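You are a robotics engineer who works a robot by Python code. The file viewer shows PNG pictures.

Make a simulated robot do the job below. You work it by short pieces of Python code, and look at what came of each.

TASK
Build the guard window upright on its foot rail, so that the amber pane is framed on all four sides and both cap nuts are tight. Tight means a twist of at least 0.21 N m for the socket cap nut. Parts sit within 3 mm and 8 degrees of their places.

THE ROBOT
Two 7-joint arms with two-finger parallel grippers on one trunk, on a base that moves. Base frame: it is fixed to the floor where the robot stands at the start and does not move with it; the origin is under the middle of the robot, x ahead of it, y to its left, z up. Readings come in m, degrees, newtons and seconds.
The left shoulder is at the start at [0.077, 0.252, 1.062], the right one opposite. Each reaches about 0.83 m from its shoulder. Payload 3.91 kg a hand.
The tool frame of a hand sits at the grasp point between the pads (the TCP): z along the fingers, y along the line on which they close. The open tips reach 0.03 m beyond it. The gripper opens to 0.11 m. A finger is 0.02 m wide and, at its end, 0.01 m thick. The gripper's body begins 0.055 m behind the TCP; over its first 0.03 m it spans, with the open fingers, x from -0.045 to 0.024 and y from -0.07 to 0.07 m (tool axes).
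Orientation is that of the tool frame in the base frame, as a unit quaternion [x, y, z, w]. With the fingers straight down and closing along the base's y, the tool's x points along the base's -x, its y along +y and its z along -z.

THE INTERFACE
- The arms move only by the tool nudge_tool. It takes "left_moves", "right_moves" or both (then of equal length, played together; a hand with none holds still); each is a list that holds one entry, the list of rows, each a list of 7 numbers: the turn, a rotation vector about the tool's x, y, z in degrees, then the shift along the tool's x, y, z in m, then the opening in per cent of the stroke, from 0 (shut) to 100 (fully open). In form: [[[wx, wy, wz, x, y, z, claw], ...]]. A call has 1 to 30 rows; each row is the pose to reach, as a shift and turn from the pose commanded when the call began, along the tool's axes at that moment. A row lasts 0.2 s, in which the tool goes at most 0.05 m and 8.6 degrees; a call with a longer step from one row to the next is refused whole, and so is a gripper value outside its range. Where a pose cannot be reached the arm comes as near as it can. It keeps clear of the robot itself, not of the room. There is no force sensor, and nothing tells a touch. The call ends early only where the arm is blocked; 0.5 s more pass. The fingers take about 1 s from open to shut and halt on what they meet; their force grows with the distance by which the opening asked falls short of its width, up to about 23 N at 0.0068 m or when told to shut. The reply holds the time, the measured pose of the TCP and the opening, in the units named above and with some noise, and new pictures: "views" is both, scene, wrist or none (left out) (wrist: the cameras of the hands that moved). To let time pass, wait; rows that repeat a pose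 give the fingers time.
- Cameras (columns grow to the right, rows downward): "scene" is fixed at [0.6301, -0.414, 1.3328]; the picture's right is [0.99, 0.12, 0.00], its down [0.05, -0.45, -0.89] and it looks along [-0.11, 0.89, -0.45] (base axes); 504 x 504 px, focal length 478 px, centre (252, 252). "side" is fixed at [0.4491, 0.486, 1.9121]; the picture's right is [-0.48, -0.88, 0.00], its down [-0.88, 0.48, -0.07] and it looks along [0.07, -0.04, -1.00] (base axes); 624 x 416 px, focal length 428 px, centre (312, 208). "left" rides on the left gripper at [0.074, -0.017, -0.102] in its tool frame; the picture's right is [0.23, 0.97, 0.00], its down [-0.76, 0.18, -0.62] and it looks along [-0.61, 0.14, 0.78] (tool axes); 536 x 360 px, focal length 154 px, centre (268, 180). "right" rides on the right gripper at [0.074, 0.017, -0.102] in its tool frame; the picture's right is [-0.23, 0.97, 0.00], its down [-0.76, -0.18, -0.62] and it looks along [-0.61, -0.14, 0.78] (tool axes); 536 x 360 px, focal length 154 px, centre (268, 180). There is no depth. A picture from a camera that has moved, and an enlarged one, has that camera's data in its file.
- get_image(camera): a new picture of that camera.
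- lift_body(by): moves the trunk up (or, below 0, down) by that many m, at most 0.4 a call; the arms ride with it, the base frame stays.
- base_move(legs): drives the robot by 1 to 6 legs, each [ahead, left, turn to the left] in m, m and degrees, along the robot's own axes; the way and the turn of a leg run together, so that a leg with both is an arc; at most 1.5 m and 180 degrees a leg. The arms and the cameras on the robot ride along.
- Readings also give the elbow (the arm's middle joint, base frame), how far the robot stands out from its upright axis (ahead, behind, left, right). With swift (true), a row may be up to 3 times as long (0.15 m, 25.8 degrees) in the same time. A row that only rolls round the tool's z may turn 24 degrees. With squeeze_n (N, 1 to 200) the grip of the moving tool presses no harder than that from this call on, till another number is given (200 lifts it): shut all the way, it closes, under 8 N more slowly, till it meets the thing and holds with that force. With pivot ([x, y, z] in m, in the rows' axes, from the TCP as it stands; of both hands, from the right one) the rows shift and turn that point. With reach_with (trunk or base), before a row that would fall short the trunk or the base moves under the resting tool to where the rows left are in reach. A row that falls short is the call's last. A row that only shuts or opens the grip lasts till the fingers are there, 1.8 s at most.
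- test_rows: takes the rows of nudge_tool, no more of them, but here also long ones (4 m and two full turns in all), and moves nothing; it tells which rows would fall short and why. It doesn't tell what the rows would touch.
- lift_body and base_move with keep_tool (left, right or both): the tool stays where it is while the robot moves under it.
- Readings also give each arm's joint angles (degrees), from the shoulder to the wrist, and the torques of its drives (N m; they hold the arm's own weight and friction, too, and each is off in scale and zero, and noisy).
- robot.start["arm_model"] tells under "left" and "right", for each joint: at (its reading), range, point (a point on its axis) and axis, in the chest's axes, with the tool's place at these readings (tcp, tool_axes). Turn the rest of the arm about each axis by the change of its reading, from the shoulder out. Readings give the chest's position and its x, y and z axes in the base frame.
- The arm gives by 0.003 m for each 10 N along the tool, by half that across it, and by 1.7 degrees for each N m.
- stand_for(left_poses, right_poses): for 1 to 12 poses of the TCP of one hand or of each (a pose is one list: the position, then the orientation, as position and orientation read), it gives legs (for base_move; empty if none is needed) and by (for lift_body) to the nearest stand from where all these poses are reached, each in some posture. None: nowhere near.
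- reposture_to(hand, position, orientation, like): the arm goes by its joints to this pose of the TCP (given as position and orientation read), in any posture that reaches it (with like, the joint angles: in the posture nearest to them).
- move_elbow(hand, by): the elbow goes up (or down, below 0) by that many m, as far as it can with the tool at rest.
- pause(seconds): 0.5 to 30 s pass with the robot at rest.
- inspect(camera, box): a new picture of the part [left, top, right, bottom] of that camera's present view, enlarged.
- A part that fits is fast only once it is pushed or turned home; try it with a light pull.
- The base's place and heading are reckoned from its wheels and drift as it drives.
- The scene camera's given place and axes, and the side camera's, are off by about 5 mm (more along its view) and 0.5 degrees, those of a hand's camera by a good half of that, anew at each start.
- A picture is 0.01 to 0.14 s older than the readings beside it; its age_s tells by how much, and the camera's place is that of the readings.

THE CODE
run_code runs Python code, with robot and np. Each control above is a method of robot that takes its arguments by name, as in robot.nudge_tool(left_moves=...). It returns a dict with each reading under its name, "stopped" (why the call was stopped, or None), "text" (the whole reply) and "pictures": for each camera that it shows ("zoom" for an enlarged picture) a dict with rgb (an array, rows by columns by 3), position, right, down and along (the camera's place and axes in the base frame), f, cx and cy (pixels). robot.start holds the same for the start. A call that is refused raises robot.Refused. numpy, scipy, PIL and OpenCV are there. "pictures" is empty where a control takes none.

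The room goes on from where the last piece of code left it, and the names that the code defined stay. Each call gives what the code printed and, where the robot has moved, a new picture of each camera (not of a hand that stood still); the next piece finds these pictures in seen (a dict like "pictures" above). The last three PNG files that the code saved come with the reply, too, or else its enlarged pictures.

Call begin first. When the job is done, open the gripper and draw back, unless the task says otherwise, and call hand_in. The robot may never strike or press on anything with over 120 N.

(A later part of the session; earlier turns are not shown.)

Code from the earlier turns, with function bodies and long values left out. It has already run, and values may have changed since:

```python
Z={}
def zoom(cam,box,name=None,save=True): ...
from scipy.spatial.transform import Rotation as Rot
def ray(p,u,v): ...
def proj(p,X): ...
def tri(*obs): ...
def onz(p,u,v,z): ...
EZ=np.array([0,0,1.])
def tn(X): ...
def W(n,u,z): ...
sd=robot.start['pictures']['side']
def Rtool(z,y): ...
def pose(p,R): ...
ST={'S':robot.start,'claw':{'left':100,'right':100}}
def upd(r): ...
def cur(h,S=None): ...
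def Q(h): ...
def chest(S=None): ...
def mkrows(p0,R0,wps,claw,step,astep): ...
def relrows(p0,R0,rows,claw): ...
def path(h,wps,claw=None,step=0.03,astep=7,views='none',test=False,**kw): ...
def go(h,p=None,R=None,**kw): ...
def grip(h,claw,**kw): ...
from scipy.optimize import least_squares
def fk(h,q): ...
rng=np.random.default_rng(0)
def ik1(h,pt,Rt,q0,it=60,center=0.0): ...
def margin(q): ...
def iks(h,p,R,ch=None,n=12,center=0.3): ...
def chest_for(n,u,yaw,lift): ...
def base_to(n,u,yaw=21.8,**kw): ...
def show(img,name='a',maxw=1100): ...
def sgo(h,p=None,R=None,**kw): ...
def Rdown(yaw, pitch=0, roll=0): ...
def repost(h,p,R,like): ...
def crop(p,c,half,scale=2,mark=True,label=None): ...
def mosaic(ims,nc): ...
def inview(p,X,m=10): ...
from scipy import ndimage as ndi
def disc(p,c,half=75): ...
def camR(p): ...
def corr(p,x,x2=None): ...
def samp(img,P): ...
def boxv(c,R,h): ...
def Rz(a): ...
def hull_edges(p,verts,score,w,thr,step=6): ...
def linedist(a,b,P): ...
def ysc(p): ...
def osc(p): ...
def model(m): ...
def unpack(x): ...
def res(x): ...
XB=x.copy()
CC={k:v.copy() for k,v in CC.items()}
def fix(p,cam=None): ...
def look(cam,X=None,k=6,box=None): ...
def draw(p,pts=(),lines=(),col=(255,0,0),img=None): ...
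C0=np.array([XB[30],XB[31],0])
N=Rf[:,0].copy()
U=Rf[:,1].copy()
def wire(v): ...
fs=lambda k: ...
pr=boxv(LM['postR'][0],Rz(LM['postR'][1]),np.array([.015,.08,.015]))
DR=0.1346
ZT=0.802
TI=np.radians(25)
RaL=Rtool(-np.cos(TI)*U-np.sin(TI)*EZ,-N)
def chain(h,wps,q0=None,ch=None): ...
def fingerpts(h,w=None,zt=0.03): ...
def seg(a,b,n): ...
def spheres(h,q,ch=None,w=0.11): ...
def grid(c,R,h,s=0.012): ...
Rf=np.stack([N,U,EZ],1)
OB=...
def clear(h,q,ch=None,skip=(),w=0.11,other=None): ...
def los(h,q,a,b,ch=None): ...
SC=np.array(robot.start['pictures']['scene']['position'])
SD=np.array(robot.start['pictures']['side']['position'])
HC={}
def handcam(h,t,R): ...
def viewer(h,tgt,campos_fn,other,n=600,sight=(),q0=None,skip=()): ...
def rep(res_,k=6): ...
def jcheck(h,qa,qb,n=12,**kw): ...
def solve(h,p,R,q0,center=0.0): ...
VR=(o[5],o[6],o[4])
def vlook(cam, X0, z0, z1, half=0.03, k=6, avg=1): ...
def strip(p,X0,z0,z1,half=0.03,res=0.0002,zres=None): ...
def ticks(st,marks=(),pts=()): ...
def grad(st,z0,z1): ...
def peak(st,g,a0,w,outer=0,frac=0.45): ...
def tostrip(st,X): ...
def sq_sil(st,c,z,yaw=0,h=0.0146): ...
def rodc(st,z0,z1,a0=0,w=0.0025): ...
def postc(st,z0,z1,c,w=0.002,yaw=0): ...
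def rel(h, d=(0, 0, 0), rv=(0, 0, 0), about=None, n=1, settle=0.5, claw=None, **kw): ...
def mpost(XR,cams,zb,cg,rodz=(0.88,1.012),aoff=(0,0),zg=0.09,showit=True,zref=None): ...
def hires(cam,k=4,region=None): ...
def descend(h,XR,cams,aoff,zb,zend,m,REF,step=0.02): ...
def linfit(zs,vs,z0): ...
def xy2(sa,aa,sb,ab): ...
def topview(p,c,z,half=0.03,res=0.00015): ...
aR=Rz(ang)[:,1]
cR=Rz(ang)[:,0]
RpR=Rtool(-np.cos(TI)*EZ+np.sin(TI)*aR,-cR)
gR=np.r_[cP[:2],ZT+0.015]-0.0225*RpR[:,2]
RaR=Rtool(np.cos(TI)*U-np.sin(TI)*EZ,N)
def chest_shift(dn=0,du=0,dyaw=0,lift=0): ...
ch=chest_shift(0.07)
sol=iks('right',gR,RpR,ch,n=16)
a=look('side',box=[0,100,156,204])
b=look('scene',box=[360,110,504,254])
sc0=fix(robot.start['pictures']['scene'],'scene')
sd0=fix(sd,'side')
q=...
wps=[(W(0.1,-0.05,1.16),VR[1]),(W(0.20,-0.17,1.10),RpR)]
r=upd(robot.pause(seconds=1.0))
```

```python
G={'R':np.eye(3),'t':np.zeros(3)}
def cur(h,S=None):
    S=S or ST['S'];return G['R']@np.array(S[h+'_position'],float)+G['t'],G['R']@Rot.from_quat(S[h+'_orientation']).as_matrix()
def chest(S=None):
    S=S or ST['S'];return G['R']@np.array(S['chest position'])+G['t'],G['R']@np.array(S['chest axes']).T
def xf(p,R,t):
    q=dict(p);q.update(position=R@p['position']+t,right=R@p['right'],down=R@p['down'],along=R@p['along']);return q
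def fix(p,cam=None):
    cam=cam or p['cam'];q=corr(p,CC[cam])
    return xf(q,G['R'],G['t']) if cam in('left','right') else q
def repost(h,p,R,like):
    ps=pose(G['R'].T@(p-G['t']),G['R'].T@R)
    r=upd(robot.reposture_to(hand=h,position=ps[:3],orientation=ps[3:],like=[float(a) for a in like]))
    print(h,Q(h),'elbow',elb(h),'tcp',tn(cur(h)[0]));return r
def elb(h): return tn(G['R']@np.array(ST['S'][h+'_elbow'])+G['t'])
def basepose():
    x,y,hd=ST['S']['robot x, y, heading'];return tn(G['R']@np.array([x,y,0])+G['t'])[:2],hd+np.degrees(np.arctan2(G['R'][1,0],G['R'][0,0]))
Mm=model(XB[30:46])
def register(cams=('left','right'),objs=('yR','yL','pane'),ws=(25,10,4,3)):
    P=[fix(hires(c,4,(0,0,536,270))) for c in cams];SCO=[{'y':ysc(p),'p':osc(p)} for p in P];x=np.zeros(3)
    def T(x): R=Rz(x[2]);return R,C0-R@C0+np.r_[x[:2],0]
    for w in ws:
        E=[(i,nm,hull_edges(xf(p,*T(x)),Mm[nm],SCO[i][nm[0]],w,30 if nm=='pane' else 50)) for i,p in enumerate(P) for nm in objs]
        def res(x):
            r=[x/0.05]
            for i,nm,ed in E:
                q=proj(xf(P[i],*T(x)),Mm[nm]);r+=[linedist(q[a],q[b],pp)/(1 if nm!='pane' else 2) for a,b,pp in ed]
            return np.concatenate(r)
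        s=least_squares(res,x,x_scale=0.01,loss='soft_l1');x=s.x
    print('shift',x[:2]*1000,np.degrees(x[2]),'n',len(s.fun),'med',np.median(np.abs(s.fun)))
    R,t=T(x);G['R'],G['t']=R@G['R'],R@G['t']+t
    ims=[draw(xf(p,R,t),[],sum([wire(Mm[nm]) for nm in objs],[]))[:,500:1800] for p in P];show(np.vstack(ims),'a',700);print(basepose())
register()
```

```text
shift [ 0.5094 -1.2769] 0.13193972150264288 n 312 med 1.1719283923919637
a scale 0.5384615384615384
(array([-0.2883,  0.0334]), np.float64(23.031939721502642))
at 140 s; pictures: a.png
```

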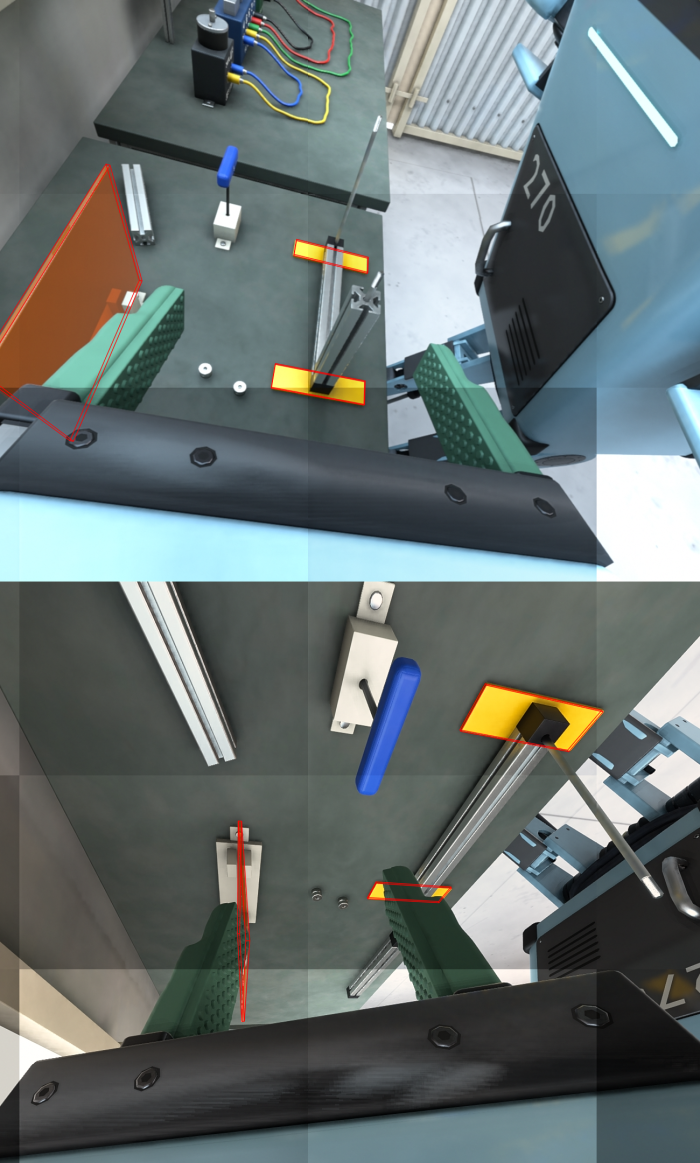

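```python
r=sgo('right',gR+0.12*EZ,RpR,step=0.025);print(Q('right'),elb('right'),clear('right',Q('right'),w=0.06))
r=sgo('right',gR+0.045*EZ,RpR,step=0.02);r=upd(robot.pause(seconds=0.5))
p=look('scene',gR,5);show(draw(p,fingerpts('right'),wire(pr)),'a')
r=sgo('right',gR+0.003*EZ,RpR,step=0.01);r=upd(robot.pause(seconds=0.5));print(tn(cur('right')[0]),tn(gR),elb('right'),clear('right',Q('right'),w=0.06,skip=('postR','table')))
p=look('scene',gR,5);show(draw(p,fingerpts('right'),wire(pr)),'b')
p=look('right',box=[134,0,402,180]);show(draw(p,fingerpts('right'),wire(pr)),'c')
```

```text
right err [-0.0011  0.0022  0.0015] [-0.1145  0.0238  0.18  ]
[111.8  25.9 -93.3  52.1 -63.8  84.5  91.7] [ 0.0888 -0.33    1.1559] (np.float64(-0.004749720274258171), 'wall')
right err [0.0024 0.     0.0011] [-0.1145  0.0238  0.18  ]
right err [ 0.0009 -0.002  -0.0011] [ 0.3861 -0.0332 -0.2782]
[ 0.3425 -0.1468  0.8393] [ 0.3425 -0.1448  0.8374] [ 0.0886 -0.3093  1.0898] (np.float64(-0.0023711017326964873), 'wall')
at 146 s; pictures: scene, right, side, a.png, b.png, c.png
```

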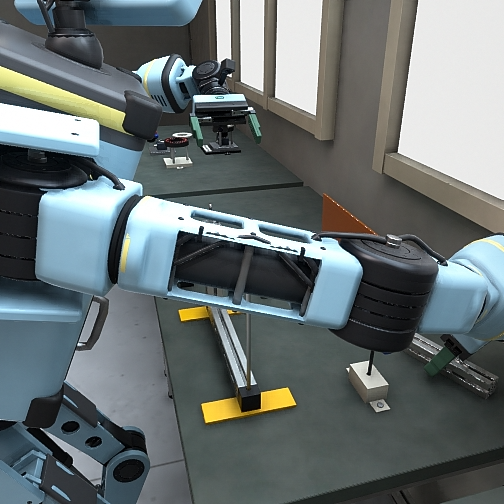

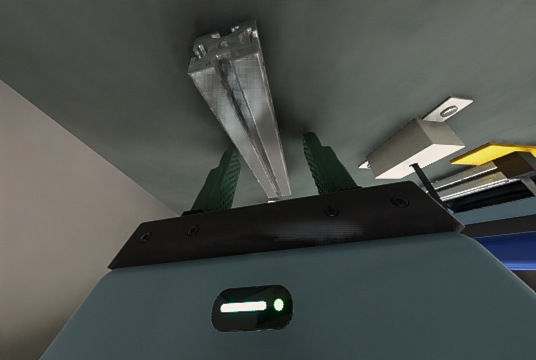

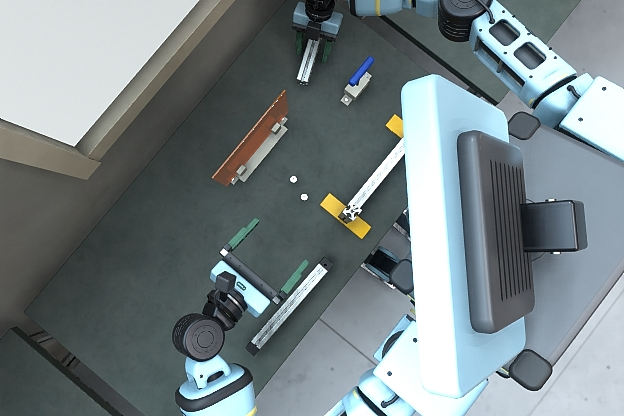

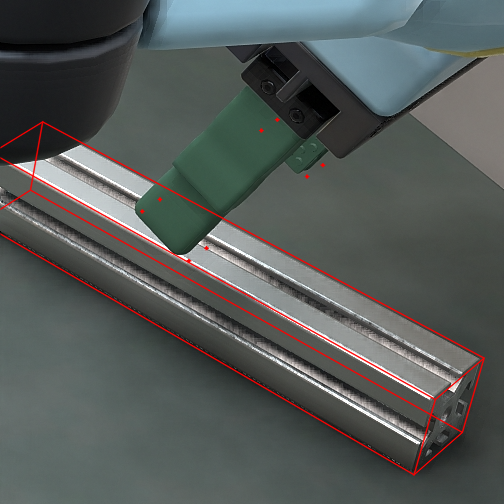

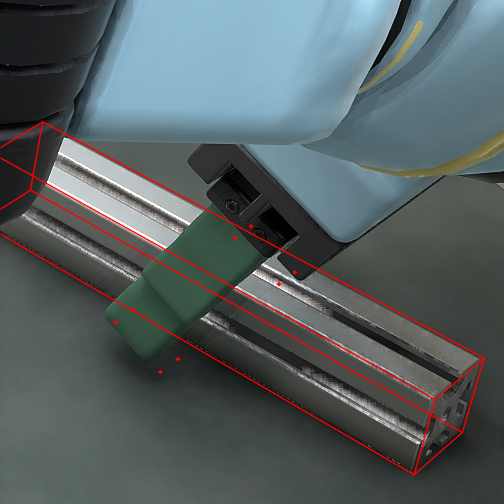

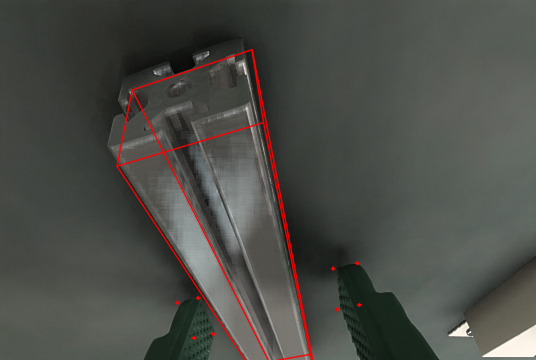

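```python
r=rel('right',(0,-0.001,-0.002))
print(grip('right',0));r=upd(robot.pause(seconds=0.5))
r=sgo('right',cur('right')[0]+0.04*EZ,RpR,step=0.012);print(r['right_gripper_width'])
Rm=Rz(np.radians(90))@Rtool(-EZ,-cR)
wps=[(gR+0.22*EZ-0.06*N-0.03*U,RpR),(W(0.24,-0.2,1.12),Rm),(W(0.22,-0.2,1.14),Rtool(-EZ,N)),(W(0.2,-0.17,1.16),RaR)]
chain('right',wps);t=path('right',wps,test=True);print(t)
if 'short' not in t: r=path('right',wps,step=0.025,astep=6);print(Q('right'),r['right_gripper_width'],elb('right'))
```

```text
0.0298
0.0298
[121.  40. -92.  75. -61.  89. 104.] minmargin 26 err 0.0000 elb [ 0.05 -0.41  1.2 ] wr [ 0.31 -0.25  1.23]
[136.  43. -97.  92. -74.  97.  27.] minmargin 17 err 0.0000 elb [ 0.03 -0.42  1.26] wr [ 0.24 -0.2   1.31]
[139.  44. -97.  96. -71.  99. -37.] minmargin 16 err 0.0000 elb [ 0.02 -0.42  1.27] wr [ 0.22 -0.2   1.33]
[113.  65. -77. 102. -34.  63. -59.] minmargin 20 err 0.0000 elb [-0.05 -0.51  1.17] wr [ 0.2  -0.34  1.24]
every row is in reach
right err [ 0.0016 -0.0008  0.0013] [ 0.2766  0.233  -0.2981]
[101.7  63.4 -63.2 101.9 -40.3  65.3 -55.2] 0.0298 [-0.051  -0.5022  1.1504]
at 160 s; pictures: scene, right, side
```

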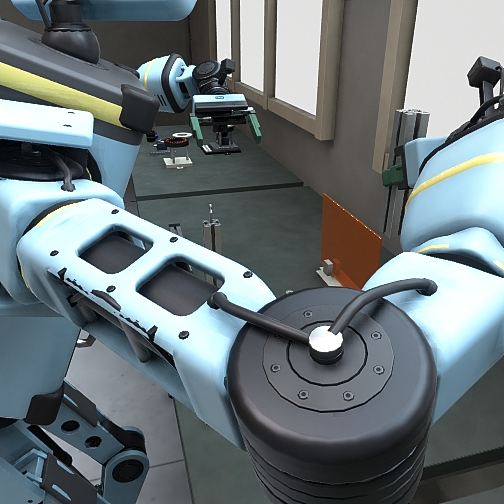

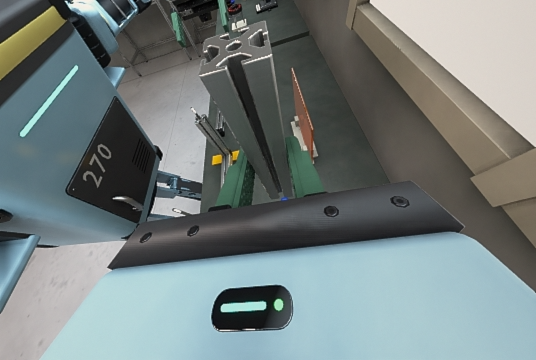

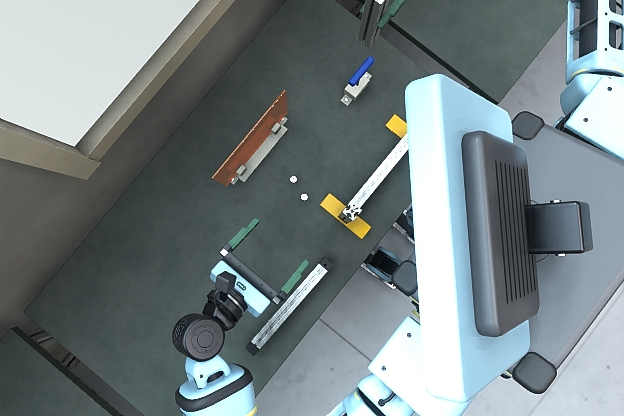

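```python
del OB['postR']
def bodyclear(h,q,ch):
    C,r=spheres(h,q,ch);L=(C[6:]-ch[0])@ch[1];d=np.maximum(np.abs(L-[-0.02,0,-0.17])-[0.13,0.17,0.30],0);return (np.linalg.norm(d,axis=1)-r[6:]).min()
def viewer(h,tgt,campos_fn,other,n=400,sight=(),q0=None,skip=(),ch=None):
    out=[];ch=ch or chest();pc,Rc=ch;q0=Q(h) if q0 is None else q0
    for i in range(n):
        cp=campos_fn();d=tgt-cp;d/=np.linalg.norm(d)
        px=np.array([rng.uniform(-130,130)/154,rng.uniform(-120,-75)/154,1]);px/=np.linalg.norm(px);dt=HC[h][1]@px
        R=Rot.from_rotvec(d*rng.uniform(-np.pi,np.pi)).as_matrix()@Rot.align_vectors([d],[dt])[0].as_matrix()
        t=cp-R@HC[h][0]
        q,e=ik1(h,Rc.T@(t-pc),Rc.T@R,q0,it=30,center=0.3)
        if e>1e-3 or margin(q)<10: continue
        c,k=clear(h,q,ch,other=other,skip=skip);l=min([los(h,q,a,b,ch) for a,b in sight]+[1])
        out.append((min(c,l+0.03,bodyclear(h,q,ch)+0.01),c,k,l,q,t,R))
    return sorted(out,key=lambda o:-o[0])
def rep(res_,h,k=4):
    for o in res_[:k]: print(np.round(o[:2],3),o[2],round(o[3],3),np.round(o[4]),np.round(tn(o[5]),2),'z',np.round(Rf.T@o[6][:,2],2),'x',np.round(Rf.T@o[6][:,0],2),'cam',np.round(tn(o[5]+o[6]@HC[h][0]),2))
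RaN=Rtool(np.cos(TI)*N-np.sin(TI)*EZ,-U);print(Rf.T@RaN[:,0])
RES={}
for nm,dn,du,Ra,cams in [('N',-0.19,-0.06,RaN,SC),('U',-0.11,-0.04,RaR,SD)]:
    ch=chest_shift(dn,du);print(nm,tn(ch[0]));Cs=[];rs=[]
    q=Q('right')
    for z in(1.14,1.03,0.93):
        q,e=ik1('right',ch[1].T@(W(0,-DR,z)-0.0225*Ra[:,2]-ch[0]),ch[1].T@Ra,q,center=0.2);print(np.round(q),e,bodyclear('right',q,ch),los('right',q,cams,W(0,-DR,z-0.1),ch));c_,r_=spheres('right',q,ch,0.03);Cs.append(c_);rs.append(r_)
    oth=(np.vstack(Cs+[seg(W(0,-DR,0.85),W(0,-DR,1.2),16)]),np.concatenate(rs+[[0.02]*16]))
    for side_ in(1,-1):
        RES[nm,side_]=viewer('left',W(0,-DR,1.03),lambda:W(side_*rng.uniform(0.11,0.2),-DR+rng.uniform(0.05,0.17),rng.uniform(0.98,1.15)),oth,sight=[(cams,W(0,-DR,z)) for z in(0.9,1.0,1.1,1.2)],ch=ch,q0=np.array([90,30,-60,90,140,-70,130.]),n=300);print(side_);rep(RES[nm,side_],'left')
```

```text
[0.4226 0.     0.9063]
N [-0.4405 -0.0286  1.1796]
[ 139.   33. -101.  141. -135.   97.  108.] 4.431123867423918e-06 0.016934680007317904 0.0181293626100488
[ 134.   26. -121.  141. -152.   96.  125.] 6.624615951788472e-08 0.0593742989511893 0.03396351389441155
[ 126.   16. -137.  134. -164.   96.  138.] 1.0534950259689144e-10 0.09875664821648146 0.022601742568876933
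1
[0.053 0.053] rods 0.094 [109.  10. -86.  52. 124. -88. 141.] [ 0.08 -0.02  1.  ] z [-0.4  -0.5  -0.77] x [ 0.28 -0.86  0.42] cam [ 0.15 -0.03  1.1 ]
[0.049 0.049] arm 0.086 [106.   4. -77.  43. 123. -91. 117.] [ 0.09 -0.05  1.02] z [-0.41 -0.61 -0.68] x [-0.01 -0.74  0.67] cam [ 0.15 -0.04  1.13]
[0.041 0.041] arm 0.097 [107.  15. -80.  63. 139. -92. 150.] [ 0.02 -0.02  1.06] z [-0.6  -0.6  -0.53] x [ 0.37 -0.8   0.48] cam [ 0.12 -0.02  1.14]
[0.03 0.03] rods 0.085 [103.  -2. -68.  28. 123. -92.  93.] [ 0.11 -0.06  1.02] z [-0.39 -0.75 -0.54] x [-0.21 -0.49  0.84] cam [ 0.15 -0.03  1.14]
-1
[0.029 0.029] arm 0.08 [ 74.  34. -56. 130.  40. -54. 143.] [-0.02 -0.03  1.06] z [ 0.53 -0.77 -0.36] x [-0.67 -0.64  0.38] cam [-0.12  0.01  1.14]
[0.026 0.026] arm 0.107 [ 57.  40. -56. 132.  29. -36. 133.] [-0.05 -0.01  1.  ] z [ 0.52 -0.82 -0.24] x [-0.76 -0.57  0.31] cam [-0.16  0.03  1.06]
[0.026 0.026] arm 0.072 [ 68.  36. -60. 132.  15. -36. 120.] [-0.03 -0.03  1.07] z [ 0.58 -0.81 -0.06] x [-0.8  -0.56 -0.22] cam [-0.15  0.01  1.08]
[0.023 0.023] arm 0.091 [ 57.  38. -58. 130.  25. -31. 125.] [-0.05 -0.02  1.  ] z [ 0.51 -0.84 -0.17] x [-0.83 -0.54  0.17] cam [-0.16  0.02  1.04]
U [-0.3605 -0.0086  1.1796]
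[ 99.  69. -63. 125. -46.  51. -43.] 5.58024745086468e-08 0.14812707991738844 0.05881216240931916
[ 85.  70. -67. 125. -51.  44. -57.] 3.027195303724763e-08 0.1893183295523731 0.056966462242272364
[ 72.  67. -71. 119. -52.  39. -71.] 3.246026118896557e-08 0.22734974364094726 0.05567037475977449
1
[0.074 0.074] rods 0.064 [110.  26. -91.  87. 124. -63. 154.] [0.1 0.  1. ] z [-0.25 -0.64 -0.73] x [ 0.34 -0.76  0.55] cam [0.16 0.01 1.11]
[0.073 0.073] pane 0.072 [107.  13. -79.  61. 128. -88. 134.] [ 0.13 -0.01  1.04] z [-0.47 -0.58 -0.66] x [ 0.11 -0.78  0.61] cam [ 0.2  -0.01  1.14]
[0.071 0.079] arm 0.041 [112.  17. -89.  70. 138. -82. 157.] [ 0.1  -0.01  1.04] z [-0.5  -0.57 -0.65] x [ 0.44 -0.81  0.38] cam [ 0.19 -0.01  1.13]
[0.065 0.065] key 0.076 [106.  10. -78.  58. 124. -87. 123.] [ 0.14 -0.03  1.03] z [-0.44 -0.59 -0.68] x [-0.06 -0.74  0.67] cam [ 0.19 -0.03  1.14]
-1
[0.044 0.044] arm 0.034 [ 23.  20. -52. 133.  12. -30. 136.] [-0.08 -0.07  0.95] z [ 0.53 -0.84 -0.08] x [-0.57 -0.42  0.71] cam [-0.16 -0.    1.02]
[0.043 0.043] arm 0.044 [ 21.  20. -49. 133. -21. -16. 131.] [-0.04 -0.03  1.  ] z [ 0.68 -0.71  0.21] x [-0.74 -0.65  0.17] cam [-0.17 -0.    1.  ]
[0.038 0.038] table 0.027 [ 34.  28. -58. 124.  33. -11. 120.] [-0.06 -0.06  0.94] z [ 0.41 -0.91  0.06] x [-0.74 -0.29  0.61] cam [-0.14  0.01  0.99]
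[0.036 0.036] postLs 0.041 [ 31.  29. -51. 131.   4. -12. 118.] [-0.03 -0.02  0.99] z [ 0.55 -0.82  0.15] x [-0.84 -0.54  0.12] cam [-0.15  0.03  0.99]
at 160 s; pictures: none, as the robot has not moved
```

```python
r=upd(robot.base_move(legs=[[-0.11,-0.04,0]]));r=upd(robot.pause(seconds=1.0))
register()
o=RES['U',1][2];VL=(o[5],o[6],o[4])
wps=[(W(0.1,0.25,1.17),RaL),(VL[0]+0.1*EZ+0.06*U,VL[1]),(VL[0],VL[1])]
q=chain('left',wps);print(clear('left',q),path('left',wps,test=True))
```

```text
shift [-0.1878 -2.4431] -0.10511353631341731 n 296 med 0.3241032551272428
a scale 0.5384615384615384
(array([-0.3933, -0.0134]), np.float64(23.226826185189225))
[100.  62. -59.  92. 141. -76. 120.] minmargin 15 err 0.0000 elb [-0.17  0.53  1.15] wr [0.1  0.42 1.25]
[118.  24. -81.  72. 140. -93. 163.] minmargin 9 err 0.0000 elb [-0.03  0.36  1.2 ] wr [0.19 0.16 1.27]
[112.  18. -89.  71. 137. -82. 157.] minmargin 11 err 0.0000 elb [-0.02  0.32  1.17] wr [0.19 0.1  1.17]
(np.float64(0.09493088335734545), 'key') every row is in reach
at 162 s; pictures: scene, right, left, side, a.png
```

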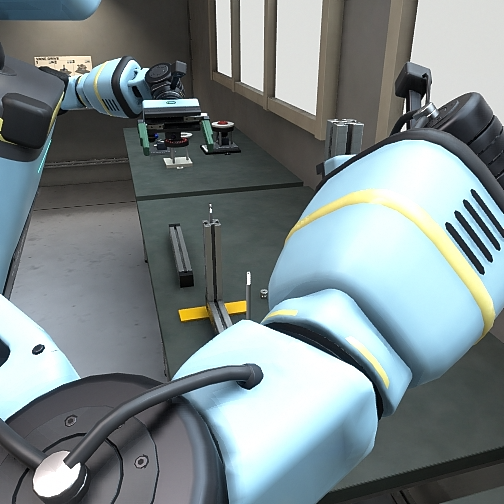

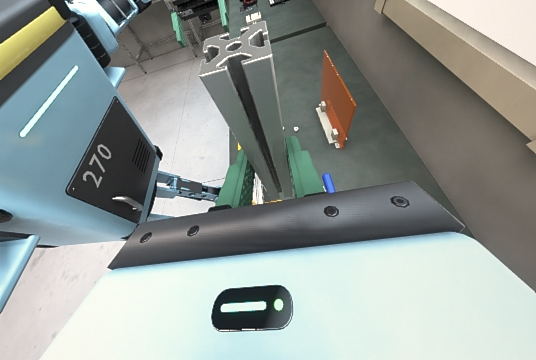

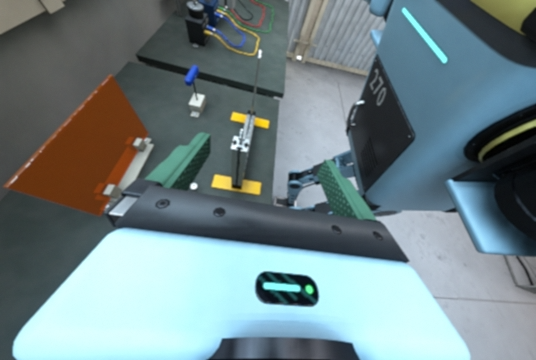

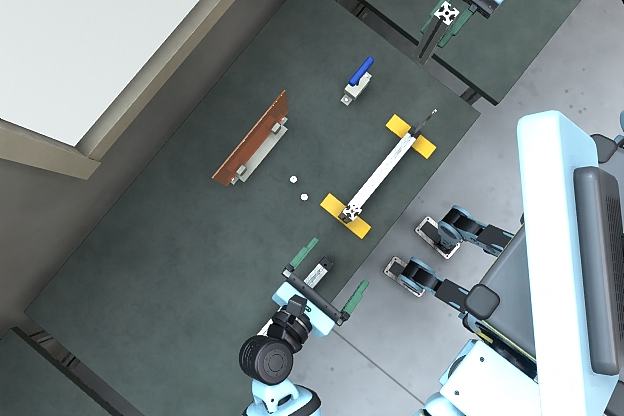

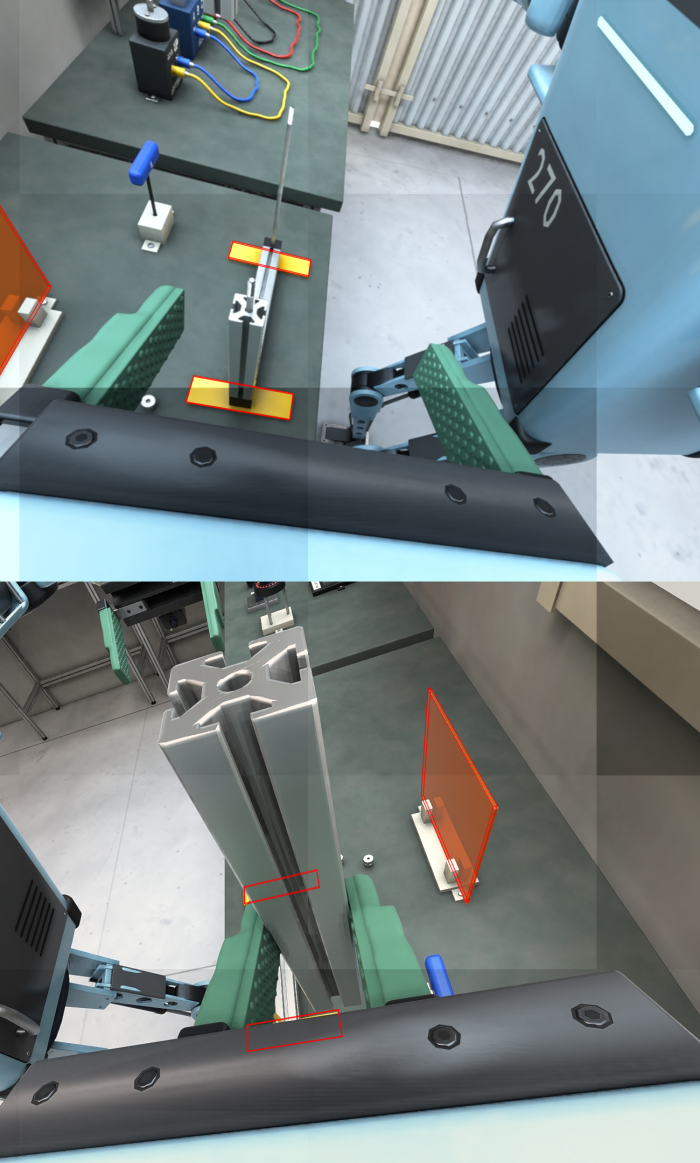

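```python
ZTIP=1.034
tR=W(0,-DR,ZTIP+0.025+0.079)-0.0225*RaR[:,2]
r=sgo('right',tR,RaR,step=0.02);print(Q('right'),elb('right'))
r=path('left',wps,step=0.025,astep=6);print(Q('left'),clear('left',Q('left'),other=spheres('right',Q('right'),w=0.03)))
r=upd(robot.pause(seconds=0.5))
XR=W(0,-DR,0)
ps=vlook('side',XR,0.87,1.24);pr_=vlook('left',XR,0.87,1.24)
s1=strip(ps,XR,0.87,1.24,0.04,0.0002,0.0004);s2=strip(pr_,XR,0.87,1.24,0.04,0.0002,0.0004)
show(np.hstack([ticks(s1),ticks(s2)]));print(Rf.T@s1['s'],Rf.T@s2['s'])
```

```text
right err [ 0.0023 -0.001   0.0005] [-0.0187  0.0928  0.0377]
[ 99.6  68.9 -63.4 125.5 -46.1  50.5 -43.1] [-0.1877 -0.5619  1.1514]
left err [-0.001   0.0017  0.0011] [ 0.0086  0.0037 -0.03  ]
[110.3  18.1 -85.3  71.3 134.5 -83.4 159.1] (np.float64(0.09667362105552983), 'key')
[-0.9982  0.0604  0.    ] [-0.5484  0.8362  0.    ]
at 169 s; pictures: scene, right, left, side, a.png
```

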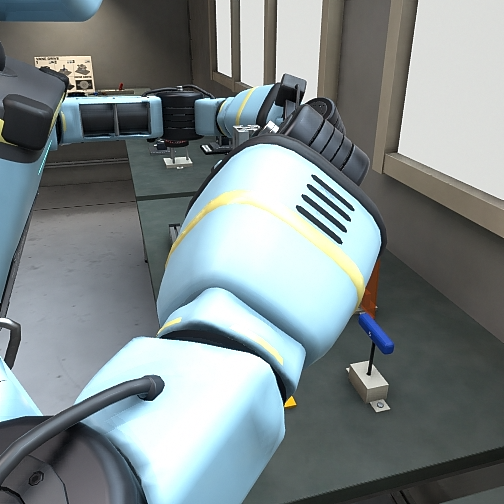

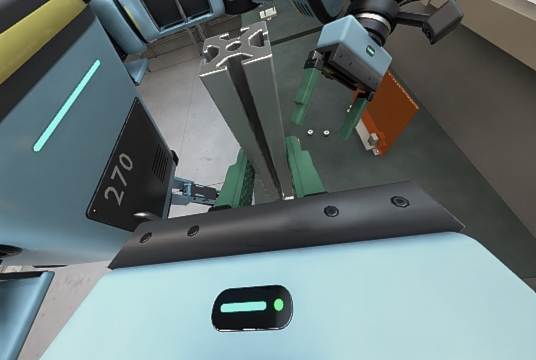

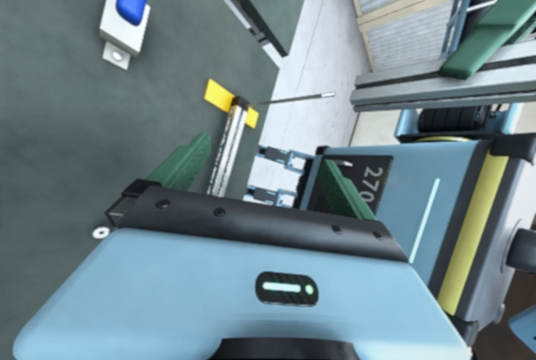

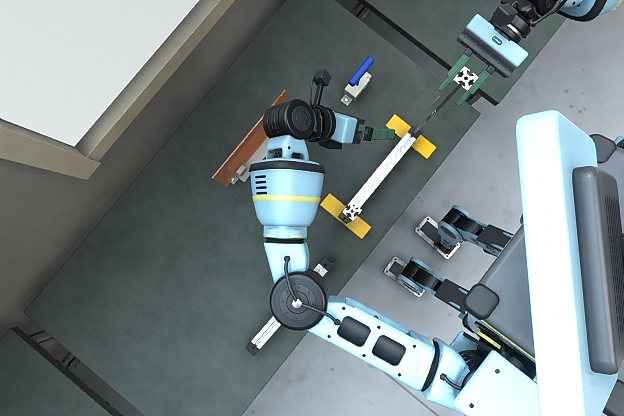

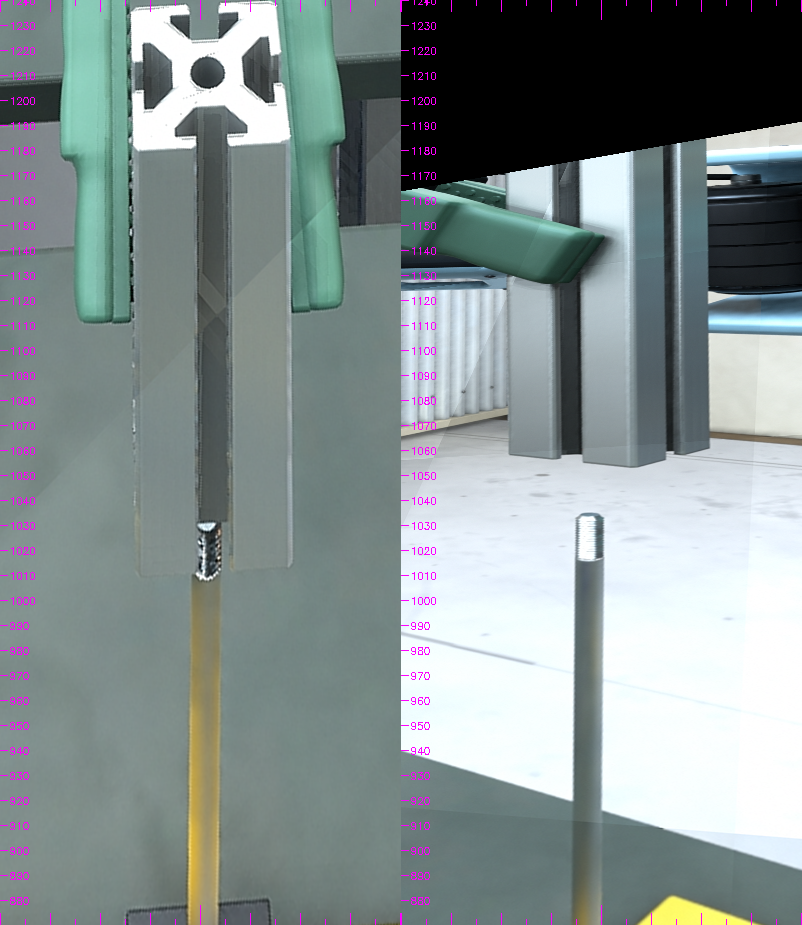

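```python
def grad(st,z0,z1):
    m=(st['z']>=z0)&(st['z']<=z1);im=ndi.gaussian_filter1d(np.median(st['img'][m].astype(float),0),1.0,axis=0,order=1)
    return np.sqrt((im**2).sum(1))
def lineof(st,a,shift=np.zeros(3)):
    o=st['p']['position'][:2];d=st['X0'][:2]+a*st['s'][:2]-o;n=np.array([d[1],-d[0]]);n/=np.linalg.norm(n);return n,n@(o+shift[:2])
def isect(*L):
    A=np.array([l[0] for l in L]);b=np.array([l[1] for l in L])
    return np.full(2,np.nan) if np.isnan(A).any() or np.isnan(b).any() else tn(np.r_[np.linalg.lstsq(A,b,rcond=None)[0],0])[:2]
def slotc(st,z0,z1,a0,w=0.0018):
    g=grad(st,z0,z1);l,r=peak(st,g,a0-0.0035,w,-1,0.5),peak(st,g,a0+0.0035,w,1,0.5);return (l+r)/2,r-l,[(l,(z0+z1)/2),(r,(z0+z1)/2)]
def mpost2(zb,cg,ao=(0.001,-0.0024),showit=True,zg=0.088):
    p1=vlook('side',XR,0.87,zb+0.19);p2=vlook('left',XR,0.85,zb+0.165)
    sr=strip(p1,XR,0.87,zb+0.19,0.03,0.0002,0.0004);sf_=strip(p1,XR+0.015*U,0.87,zb+0.19,0.03,0.0002,0.0004);s2=strip(p2,XR,0.87,zb+0.19,0.04,0.0002,0.0004)
    def fit(fn,zs,ok):
        rr=[fn(z) for z in zs];return linfit(zs+0.005,[r[0] if ok(r[1]) else np.nan for r in rr],zb),[q for r in rr for q in r[2] if not np.isnan(q[0])],np.nanmedian([r[1] for r in rr]+[np.nan])
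    r1,P0,_=fit(lambda z:rodc(sr,z,z+.01,ao[0],0.002),np.arange(0.885,min(1.0,zb-0.06),0.01),lambda w:abs(w-0.006)<0.0006)
    r2,P2,_=fit(lambda z:rodc(s2,z,z+.01,ao[1]),np.arange(0.87,min(1.005,zb-0.025),0.01),lambda w:abs(w-0.006)<0.0006)
    a0=tostrip(sf_,cg+0.015*U+EZ)[0,0]
    q1,P1,w1=fit(lambda z:slotc(sf_,z,z+.01,a0),zb+np.arange(0.01,0.145,0.01),lambda w:abs(w-0.007)<0.0015)
    zs=np.array([z for z in zb+np.arange(0.012,0.145,0.008) if abs(z+0.005-zb-zg)>0.025 and z<1.155])
    q2,P3,w2=fit(lambda z:postc(s2,z,z+.01,cg),zs,lambda w:abs(w+0.0002)<0.001)
    R_=lambda dz:isect(lineof(sr,r1[0]+r1[1]*dz),lineof(s2,r2[0]+r2[1]*dz));P_=lambda dz:isect(lineof(sf_,q1[0]+q1[1]*dz,-0.015*U),lineof(s2,q2[0]+q2[1]*dz))
    rod,post=R_(0),P_(0);rt,pt=(R_(.1)-rod)*10,(P_(.1)-post)*10
    print('rod',rod*1000,'tilt',np.degrees(rt),'post',post*1000,'tilt',np.degrees(pt),'| off',(post-rod)*1000,'n',r1[2],r2[2],q1[2],q2[2],'w %.1f %.1f'%(w1*1000,w2*1000))
    if showit: show(np.hstack([ticks(sr,pts=P0),ticks(sf_,pts=P1),ticks(s2,pts=P2+P3)]))
    return rod,rt,post,pt
m=mpost2(1.056,W(-0.002,-DR+0.0005,0))
```

```text
rod [  -1.5196 -138.3532] tilt [-0.2217  0.1209] post [nan nan] tilt [nan nan] | off [nan nan] n 12 13 13 0 w 6.7 1.0
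at 169 s; pictures: a.png
```

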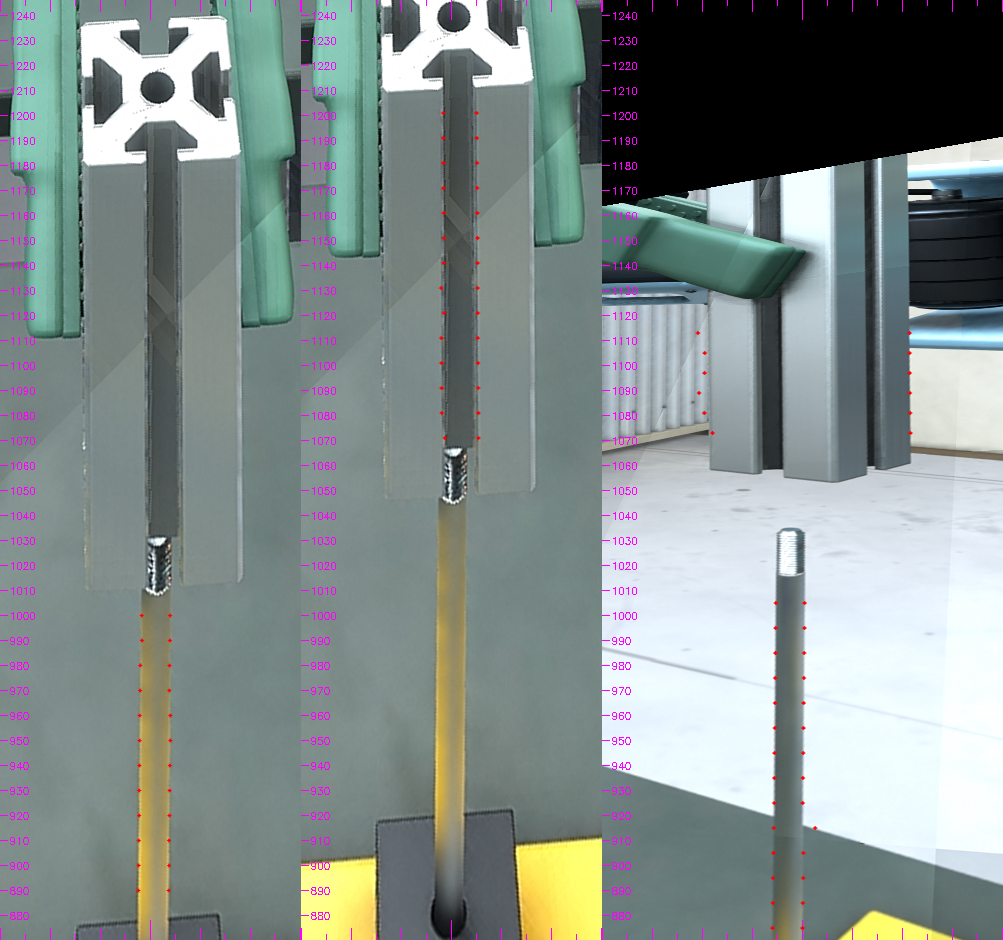

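```python
def postc1(st,z0,z1,c,w=0.002):
    g=grad(st,z0,z1);l0,r0=sq_sil(st,c,(z0+z1)/2);r=peak(st,g,r0,w,1,0.3);l=peak(st,g,r-(r0-l0)+0.0003,0.0006)
    return r-r0+0.00015+tostrip(st,np.r_[c[:2],(z0+z1)/2])[0,0],(r-l)-(r0-l0),[(l,(z0+z1)/2),(r,(z0+z1)/2)]
def mpost2(zb,cg,ao=(0.001,-0.0024),showit=True):
    p1=vlook('side',XR,0.87,zb+0.19);p2=vlook('left',XR,0.85,zb+0.165)
    sr=strip(p1,XR,0.87,zb+0.19,0.03,0.0002,0.0004);sf_=strip(p1,XR+0.015*U,0.87,zb+0.19,0.03,0.0002,0.0004);s2=strip(p2,XR,0.87,zb+0.19,0.04,0.0002,0.0004)
    def fit(fn,zs,ok):
        rr=[fn(z) for z in zs];return linfit(zs+0.005,[r[0] if ok(r[1]) else np.nan for r in rr],zb),[q for r in rr for q in r[2] if not np.isnan(q[0])],np.nanmedian([r[1] for r in rr]+[np.nan]) if len(rr) else np.nan
    r1,P0,_=fit(lambda z:rodc(sr,z,z+.01,ao[0],0.002),np.arange(0.885,min(1.0,zb-0.06),0.01),lambda w:abs(w-0.006)<0.0006)
    r2,P2,_=fit(lambda z:rodc(s2,z,z+.01,ao[1]),np.arange(0.87,min(1.005,zb-0.025),0.01),lambda w:abs(w-0.006)<0.0006)
    a0=tostrip(sf_,cg+0.015*U+EZ)[0,0]
    q1,P1,w1=fit(lambda z:slotc(sf_,z,z+.01,a0),zb+np.arange(0.01,0.145,0.01),lambda w:abs(w-0.007)<0.0015)
    zs=np.array([z for z in zb+np.arange(0.012,0.145,0.008) if z<1.17 and z>0.87])
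    q2,P3,w2=fit(lambda z:postc1(s2,z,z+.01,cg),zs,lambda w:True)
    R_=lambda dz:isect(lineof(sr,r1[0]+r1[1]*dz),lineof(s2,r2[0]+r2[1]*dz));P_=lambda dz:isect(lineof(sf_,q1[0]+q1[1]*dz,-0.015*U),lineof(s2,q2[0]+q2[1]*dz))
    rod,post=R_(0),P_(0);rt,pt=(R_(.1)-rod)*10,(P_(.1)-post)*10
    print('rod',rod*1000,'tilt',np.degrees(rt),'post',post*1000,'tilt',np.degrees(pt),'| off',(post-rod)*1000,'n',r1[2],r2[2],q1[2],q2[2],'w %.1f %.1f'%(w1*1000,w2*1000))
    if showit: show(np.hstack([ticks(sr,pts=P0),ticks(sf_,pts=P1),ticks(s2,pts=P2+P3)]))
    return rod,rt,post,pt
m=mpost2(1.056,W(-0.002,-DR+0.0005,0),showit=False)
def corrmove(h,m,zb,dz,gain=1.0):
    off=m[2]-m[0];dt=m[3]-m[1]
    return rel(h,(-gain*off[0],-gain*off[1],-dz),gain*np.degrees([dt[1],-dt[0],0]),about=W(m[2][0],m[2][1],zb),n=3)
if np.abs(m[2]-m[0]).max()<0.007 and np.abs(m[3]-m[1]).max()<0.03:
    r=corrmove('right',m,1.056,0.012);m=mpost2(1.044,W(*m[0],0))
```

```text
rod [  -1.5299 -138.3636] tilt [-0.2263  0.116 ] post [  -1.5855 -133.1371] tilt [-0.0461 -0.3285] | off [-0.0556  5.2265] n 12 13 13 12 w 6.7 -0.5
rod [  -1.5734 -138.4623] tilt [-0.2633  0.1   ] post [  -0.999  -139.0977] tilt [-0.3461  0.3533] | off [ 0.5744 -0.6354] n 10 13 10 14 w 7.1 -0.1
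at 170 s; pictures: scene, right, side, a.png
```

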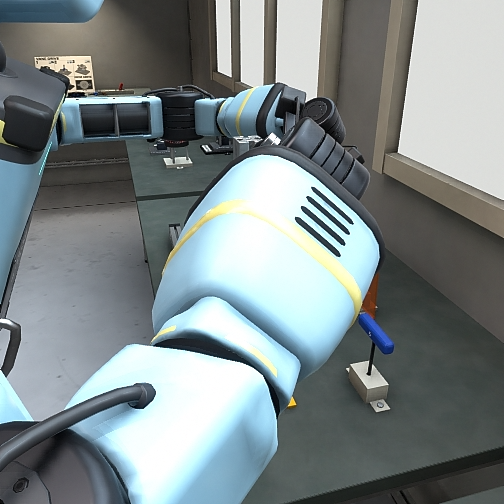

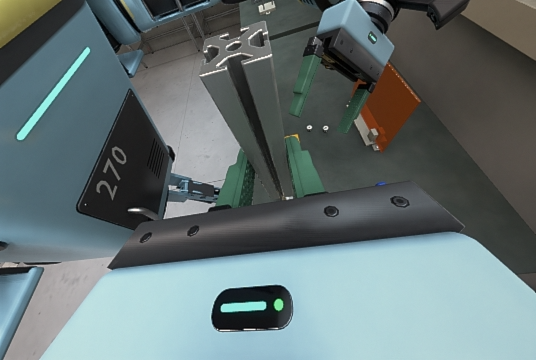

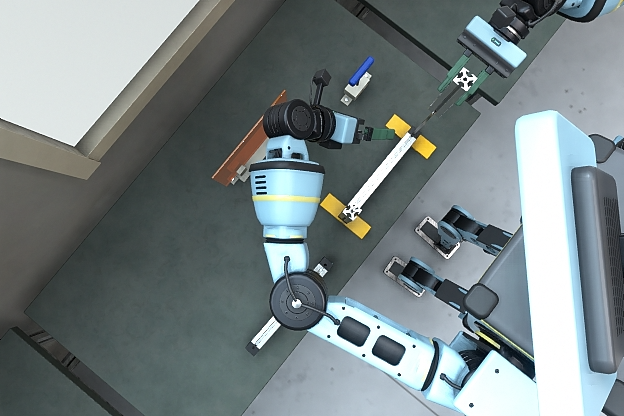

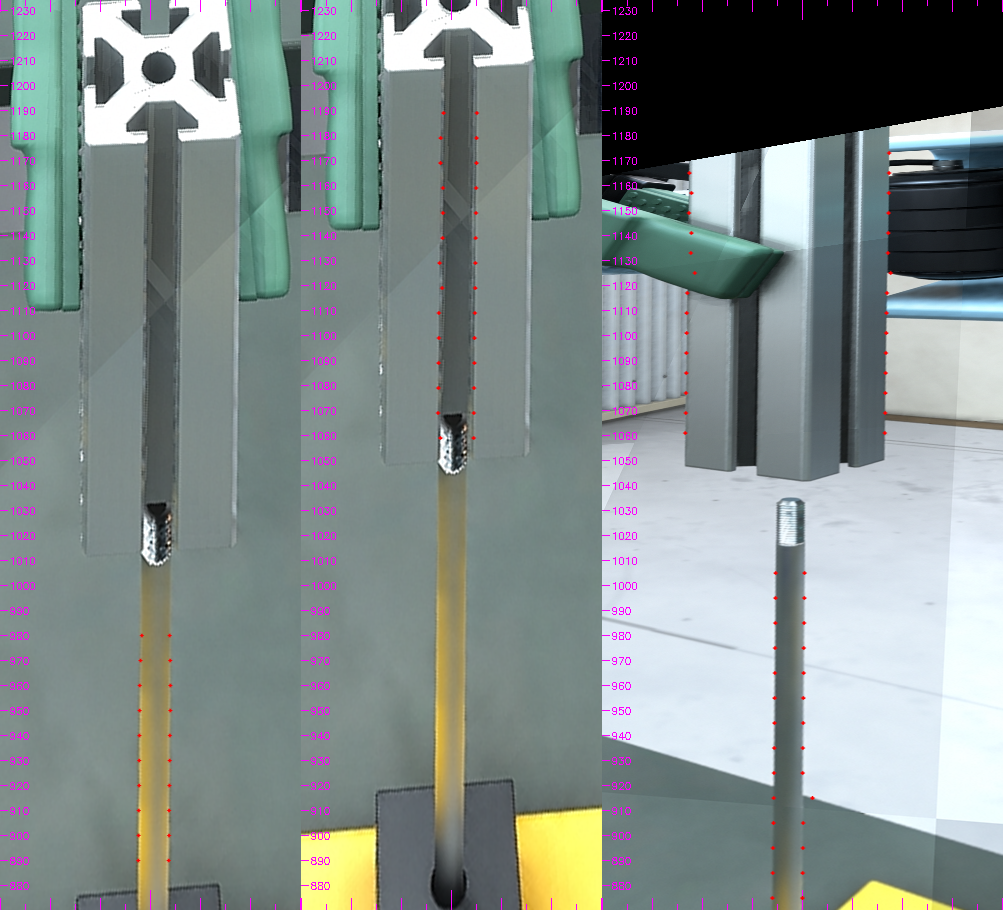

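```python
r=corrmove('right',m,1.044,0.007,0.8);m=mpost2(1.037,W(*m[0],0),showit=False)
if np.abs(m[2]-m[0]).max()<0.0007:
    print(r['right_joint torques'],tn(cur('right')[0]))
    r=corrmove('right',m,1.037,0.009,0.7);print(r['right_joint torques'],tn(cur('right')[0]));m=mpost2(1.028,W(*m[0],0))
```

```text
rod [  -1.5568 -138.505 ] tilt [-0.268   0.1003] post [  -1.8655 -138.7518] tilt [-0.304   0.3787] | off [-0.3087 -0.2468] n 10 13 12 16 w 7.2 -0.1
[12.1, 2.17, 7.77, 0.11, 0.51, -0.8, -0.02] [ 0.0007 -0.1607  1.1294]
[11.76, 2.1, 7.04, 0.33, 0.76, -0.6, -0.1] [-0.0002 -0.1593  1.1199]
rod [  -1.3633 -138.4385] tilt [-0.1919  0.1493] post [  -1.9886 -137.531 ] tilt [-0.1277 -0.2881] | off [-0.6253  0.9075] n 9 13 13 17 w 7.2 -0.1
at 173 s; pictures: scene, right, side, a.png
```

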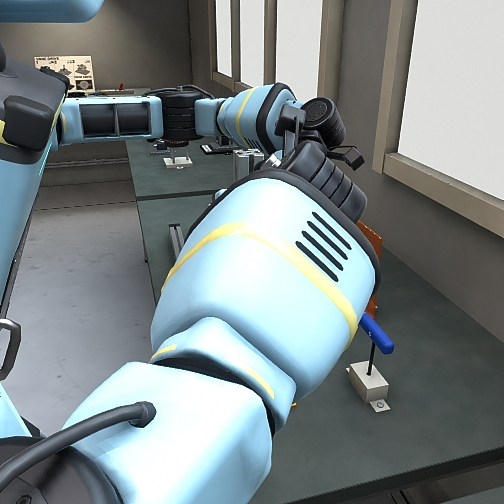

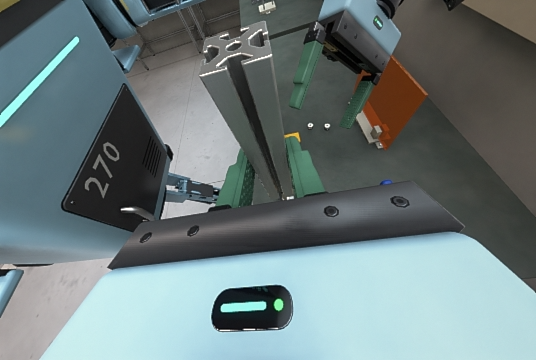

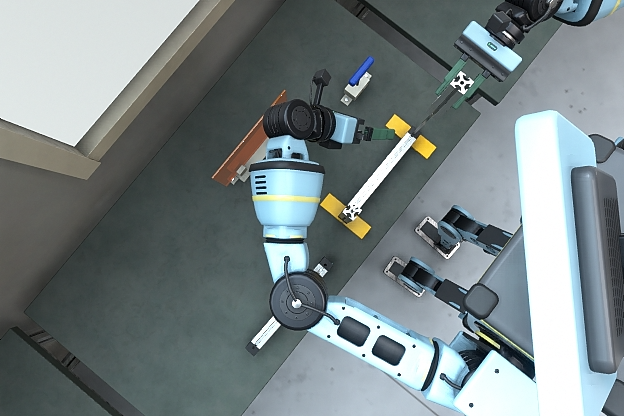

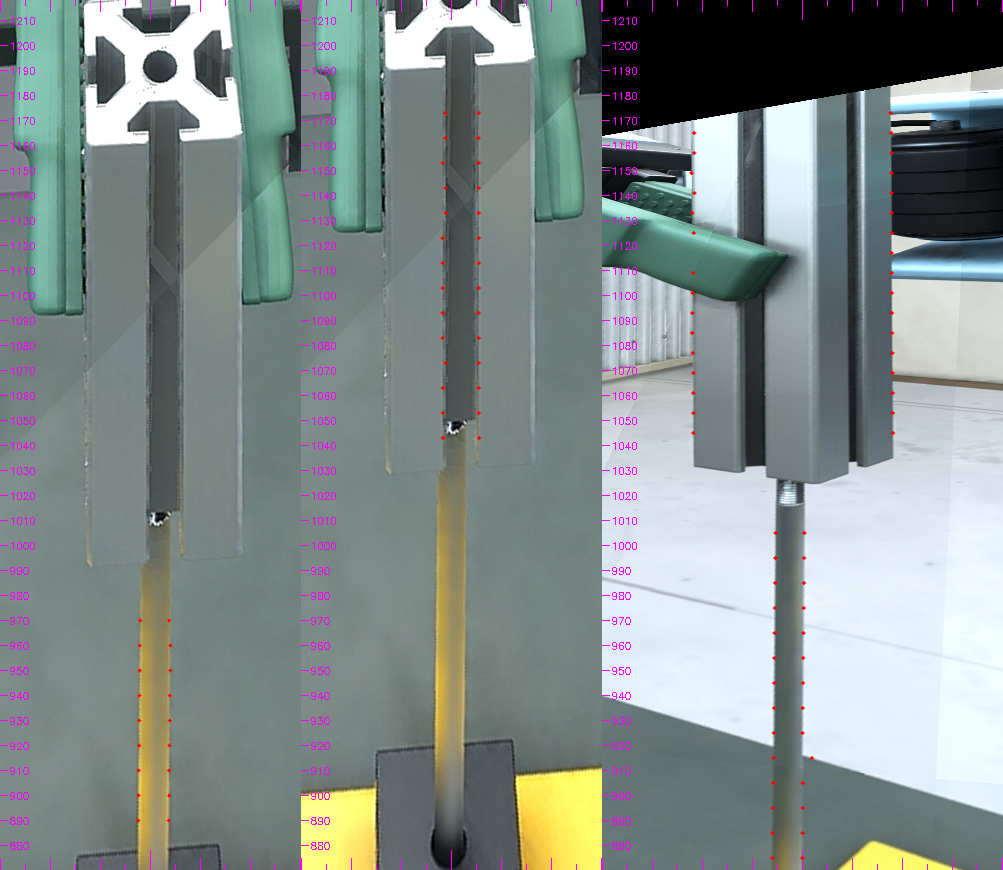

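```python
REF=(np.array([-0.0015,-0.13845]),np.radians([-0.23,0.11]),1.035)
def descend2(h,zb,zend,m,steps):
    for dz in steps:
        ref=REF[0]+REF[1]*(zb-REF[2]);off=m[2]-ref;dt=m[3]-REF[1]
        rv=np.clip(np.degrees([dt[1],-dt[0],0])*0.5,-0.2,0.2);d=np.clip(-0.6*off,-0.0006,0.0006)
        r=rel(h,(d[0],d[1],-dz),rv,about=W(ref[0],ref[1],zb),n=max(2,int(round(dz/0.004))));zb-=dz
        print('zb %.3f'%zb,tn(cur(h)[0]),r[h+'_joint torques'])
        if r['stopped']: break
        m=mpost2(zb,W(*ref,0))
        ref=REF[0]+REF[1]*(zb-REF[2])
        if not (np.abs(m[2]-ref).max()<0.0015 and np.abs(m[3]-REF[1]).max()<0.015): print('check');break
    return zb,m
zb,m=descend2('right',1.029,0,m,[0.01,0.015,0.02,0.02,0.02])
```

```text
zb 1.019 [ 0.0013 -0.1596  1.1115] [10.84, 2.22, 7.46, 0.38, 0.56, -0.87, -0.05]
rod [  -1.4424 -138.5433] tilt [-0.2531  0.098 ] post [  -2.2257 -137.6649] tilt [ 0.1119 -0.1424] | off [-0.7833  0.8784] n 8 12 13 17 w 6.7 -0.1
zb 1.004 [-0.0008 -0.1602  1.0946] [12.05, 2.17, 7.63, 0.36, 0.46, -0.62, 0.03]
rod [  -1.3142 -138.6049] tilt [-0.2328  0.0943] post [  -1.6178 -138.8885] tilt [-0.2685  0.3366] | off [-0.3035 -0.2837] n 6 10 13 17 w 7.2 -0.1
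zb 0.984 [ 0.0011 -0.1611  1.0765] [11.74, 3.62, 8.05, 1.11, 0.38, -0.71, -0.15]
rod [  -1.2037 -138.5799] tilt [-0.2218  0.0676] post [  -0.6561 -138.7402] tilt [-0.2538  0.1999] | off [ 0.5476 -0.1603] n 4 8 14 17 w 7.2 -0.0
zb 0.964 [ 0.0006 -0.1617  1.0544] [11.65, 3.79, 8.28, 0.95, 0.42, -0.39, 0.04]
rod [nan nan] tilt [nan nan] post [  -1.4904 -138.7965] tilt [-0.3141 -0.0576] | off [nan nan] n 0 6 13 17 w 7.1 -0.1
zb 0.944 [ 0.0003 -0.1599  1.0358] [12.47, 3.85, 7.96, 2.14, 0.53, -0.66, -0.05]
rod [nan nan] tilt [nan nan] post [  -0.4499 -138.8362] tilt [-0.3219  0.1094] | off [nan nan] n 0 4 12 17 w 7.1 -0.0
at 181 s; pictures: scene, right, side, a.png
```

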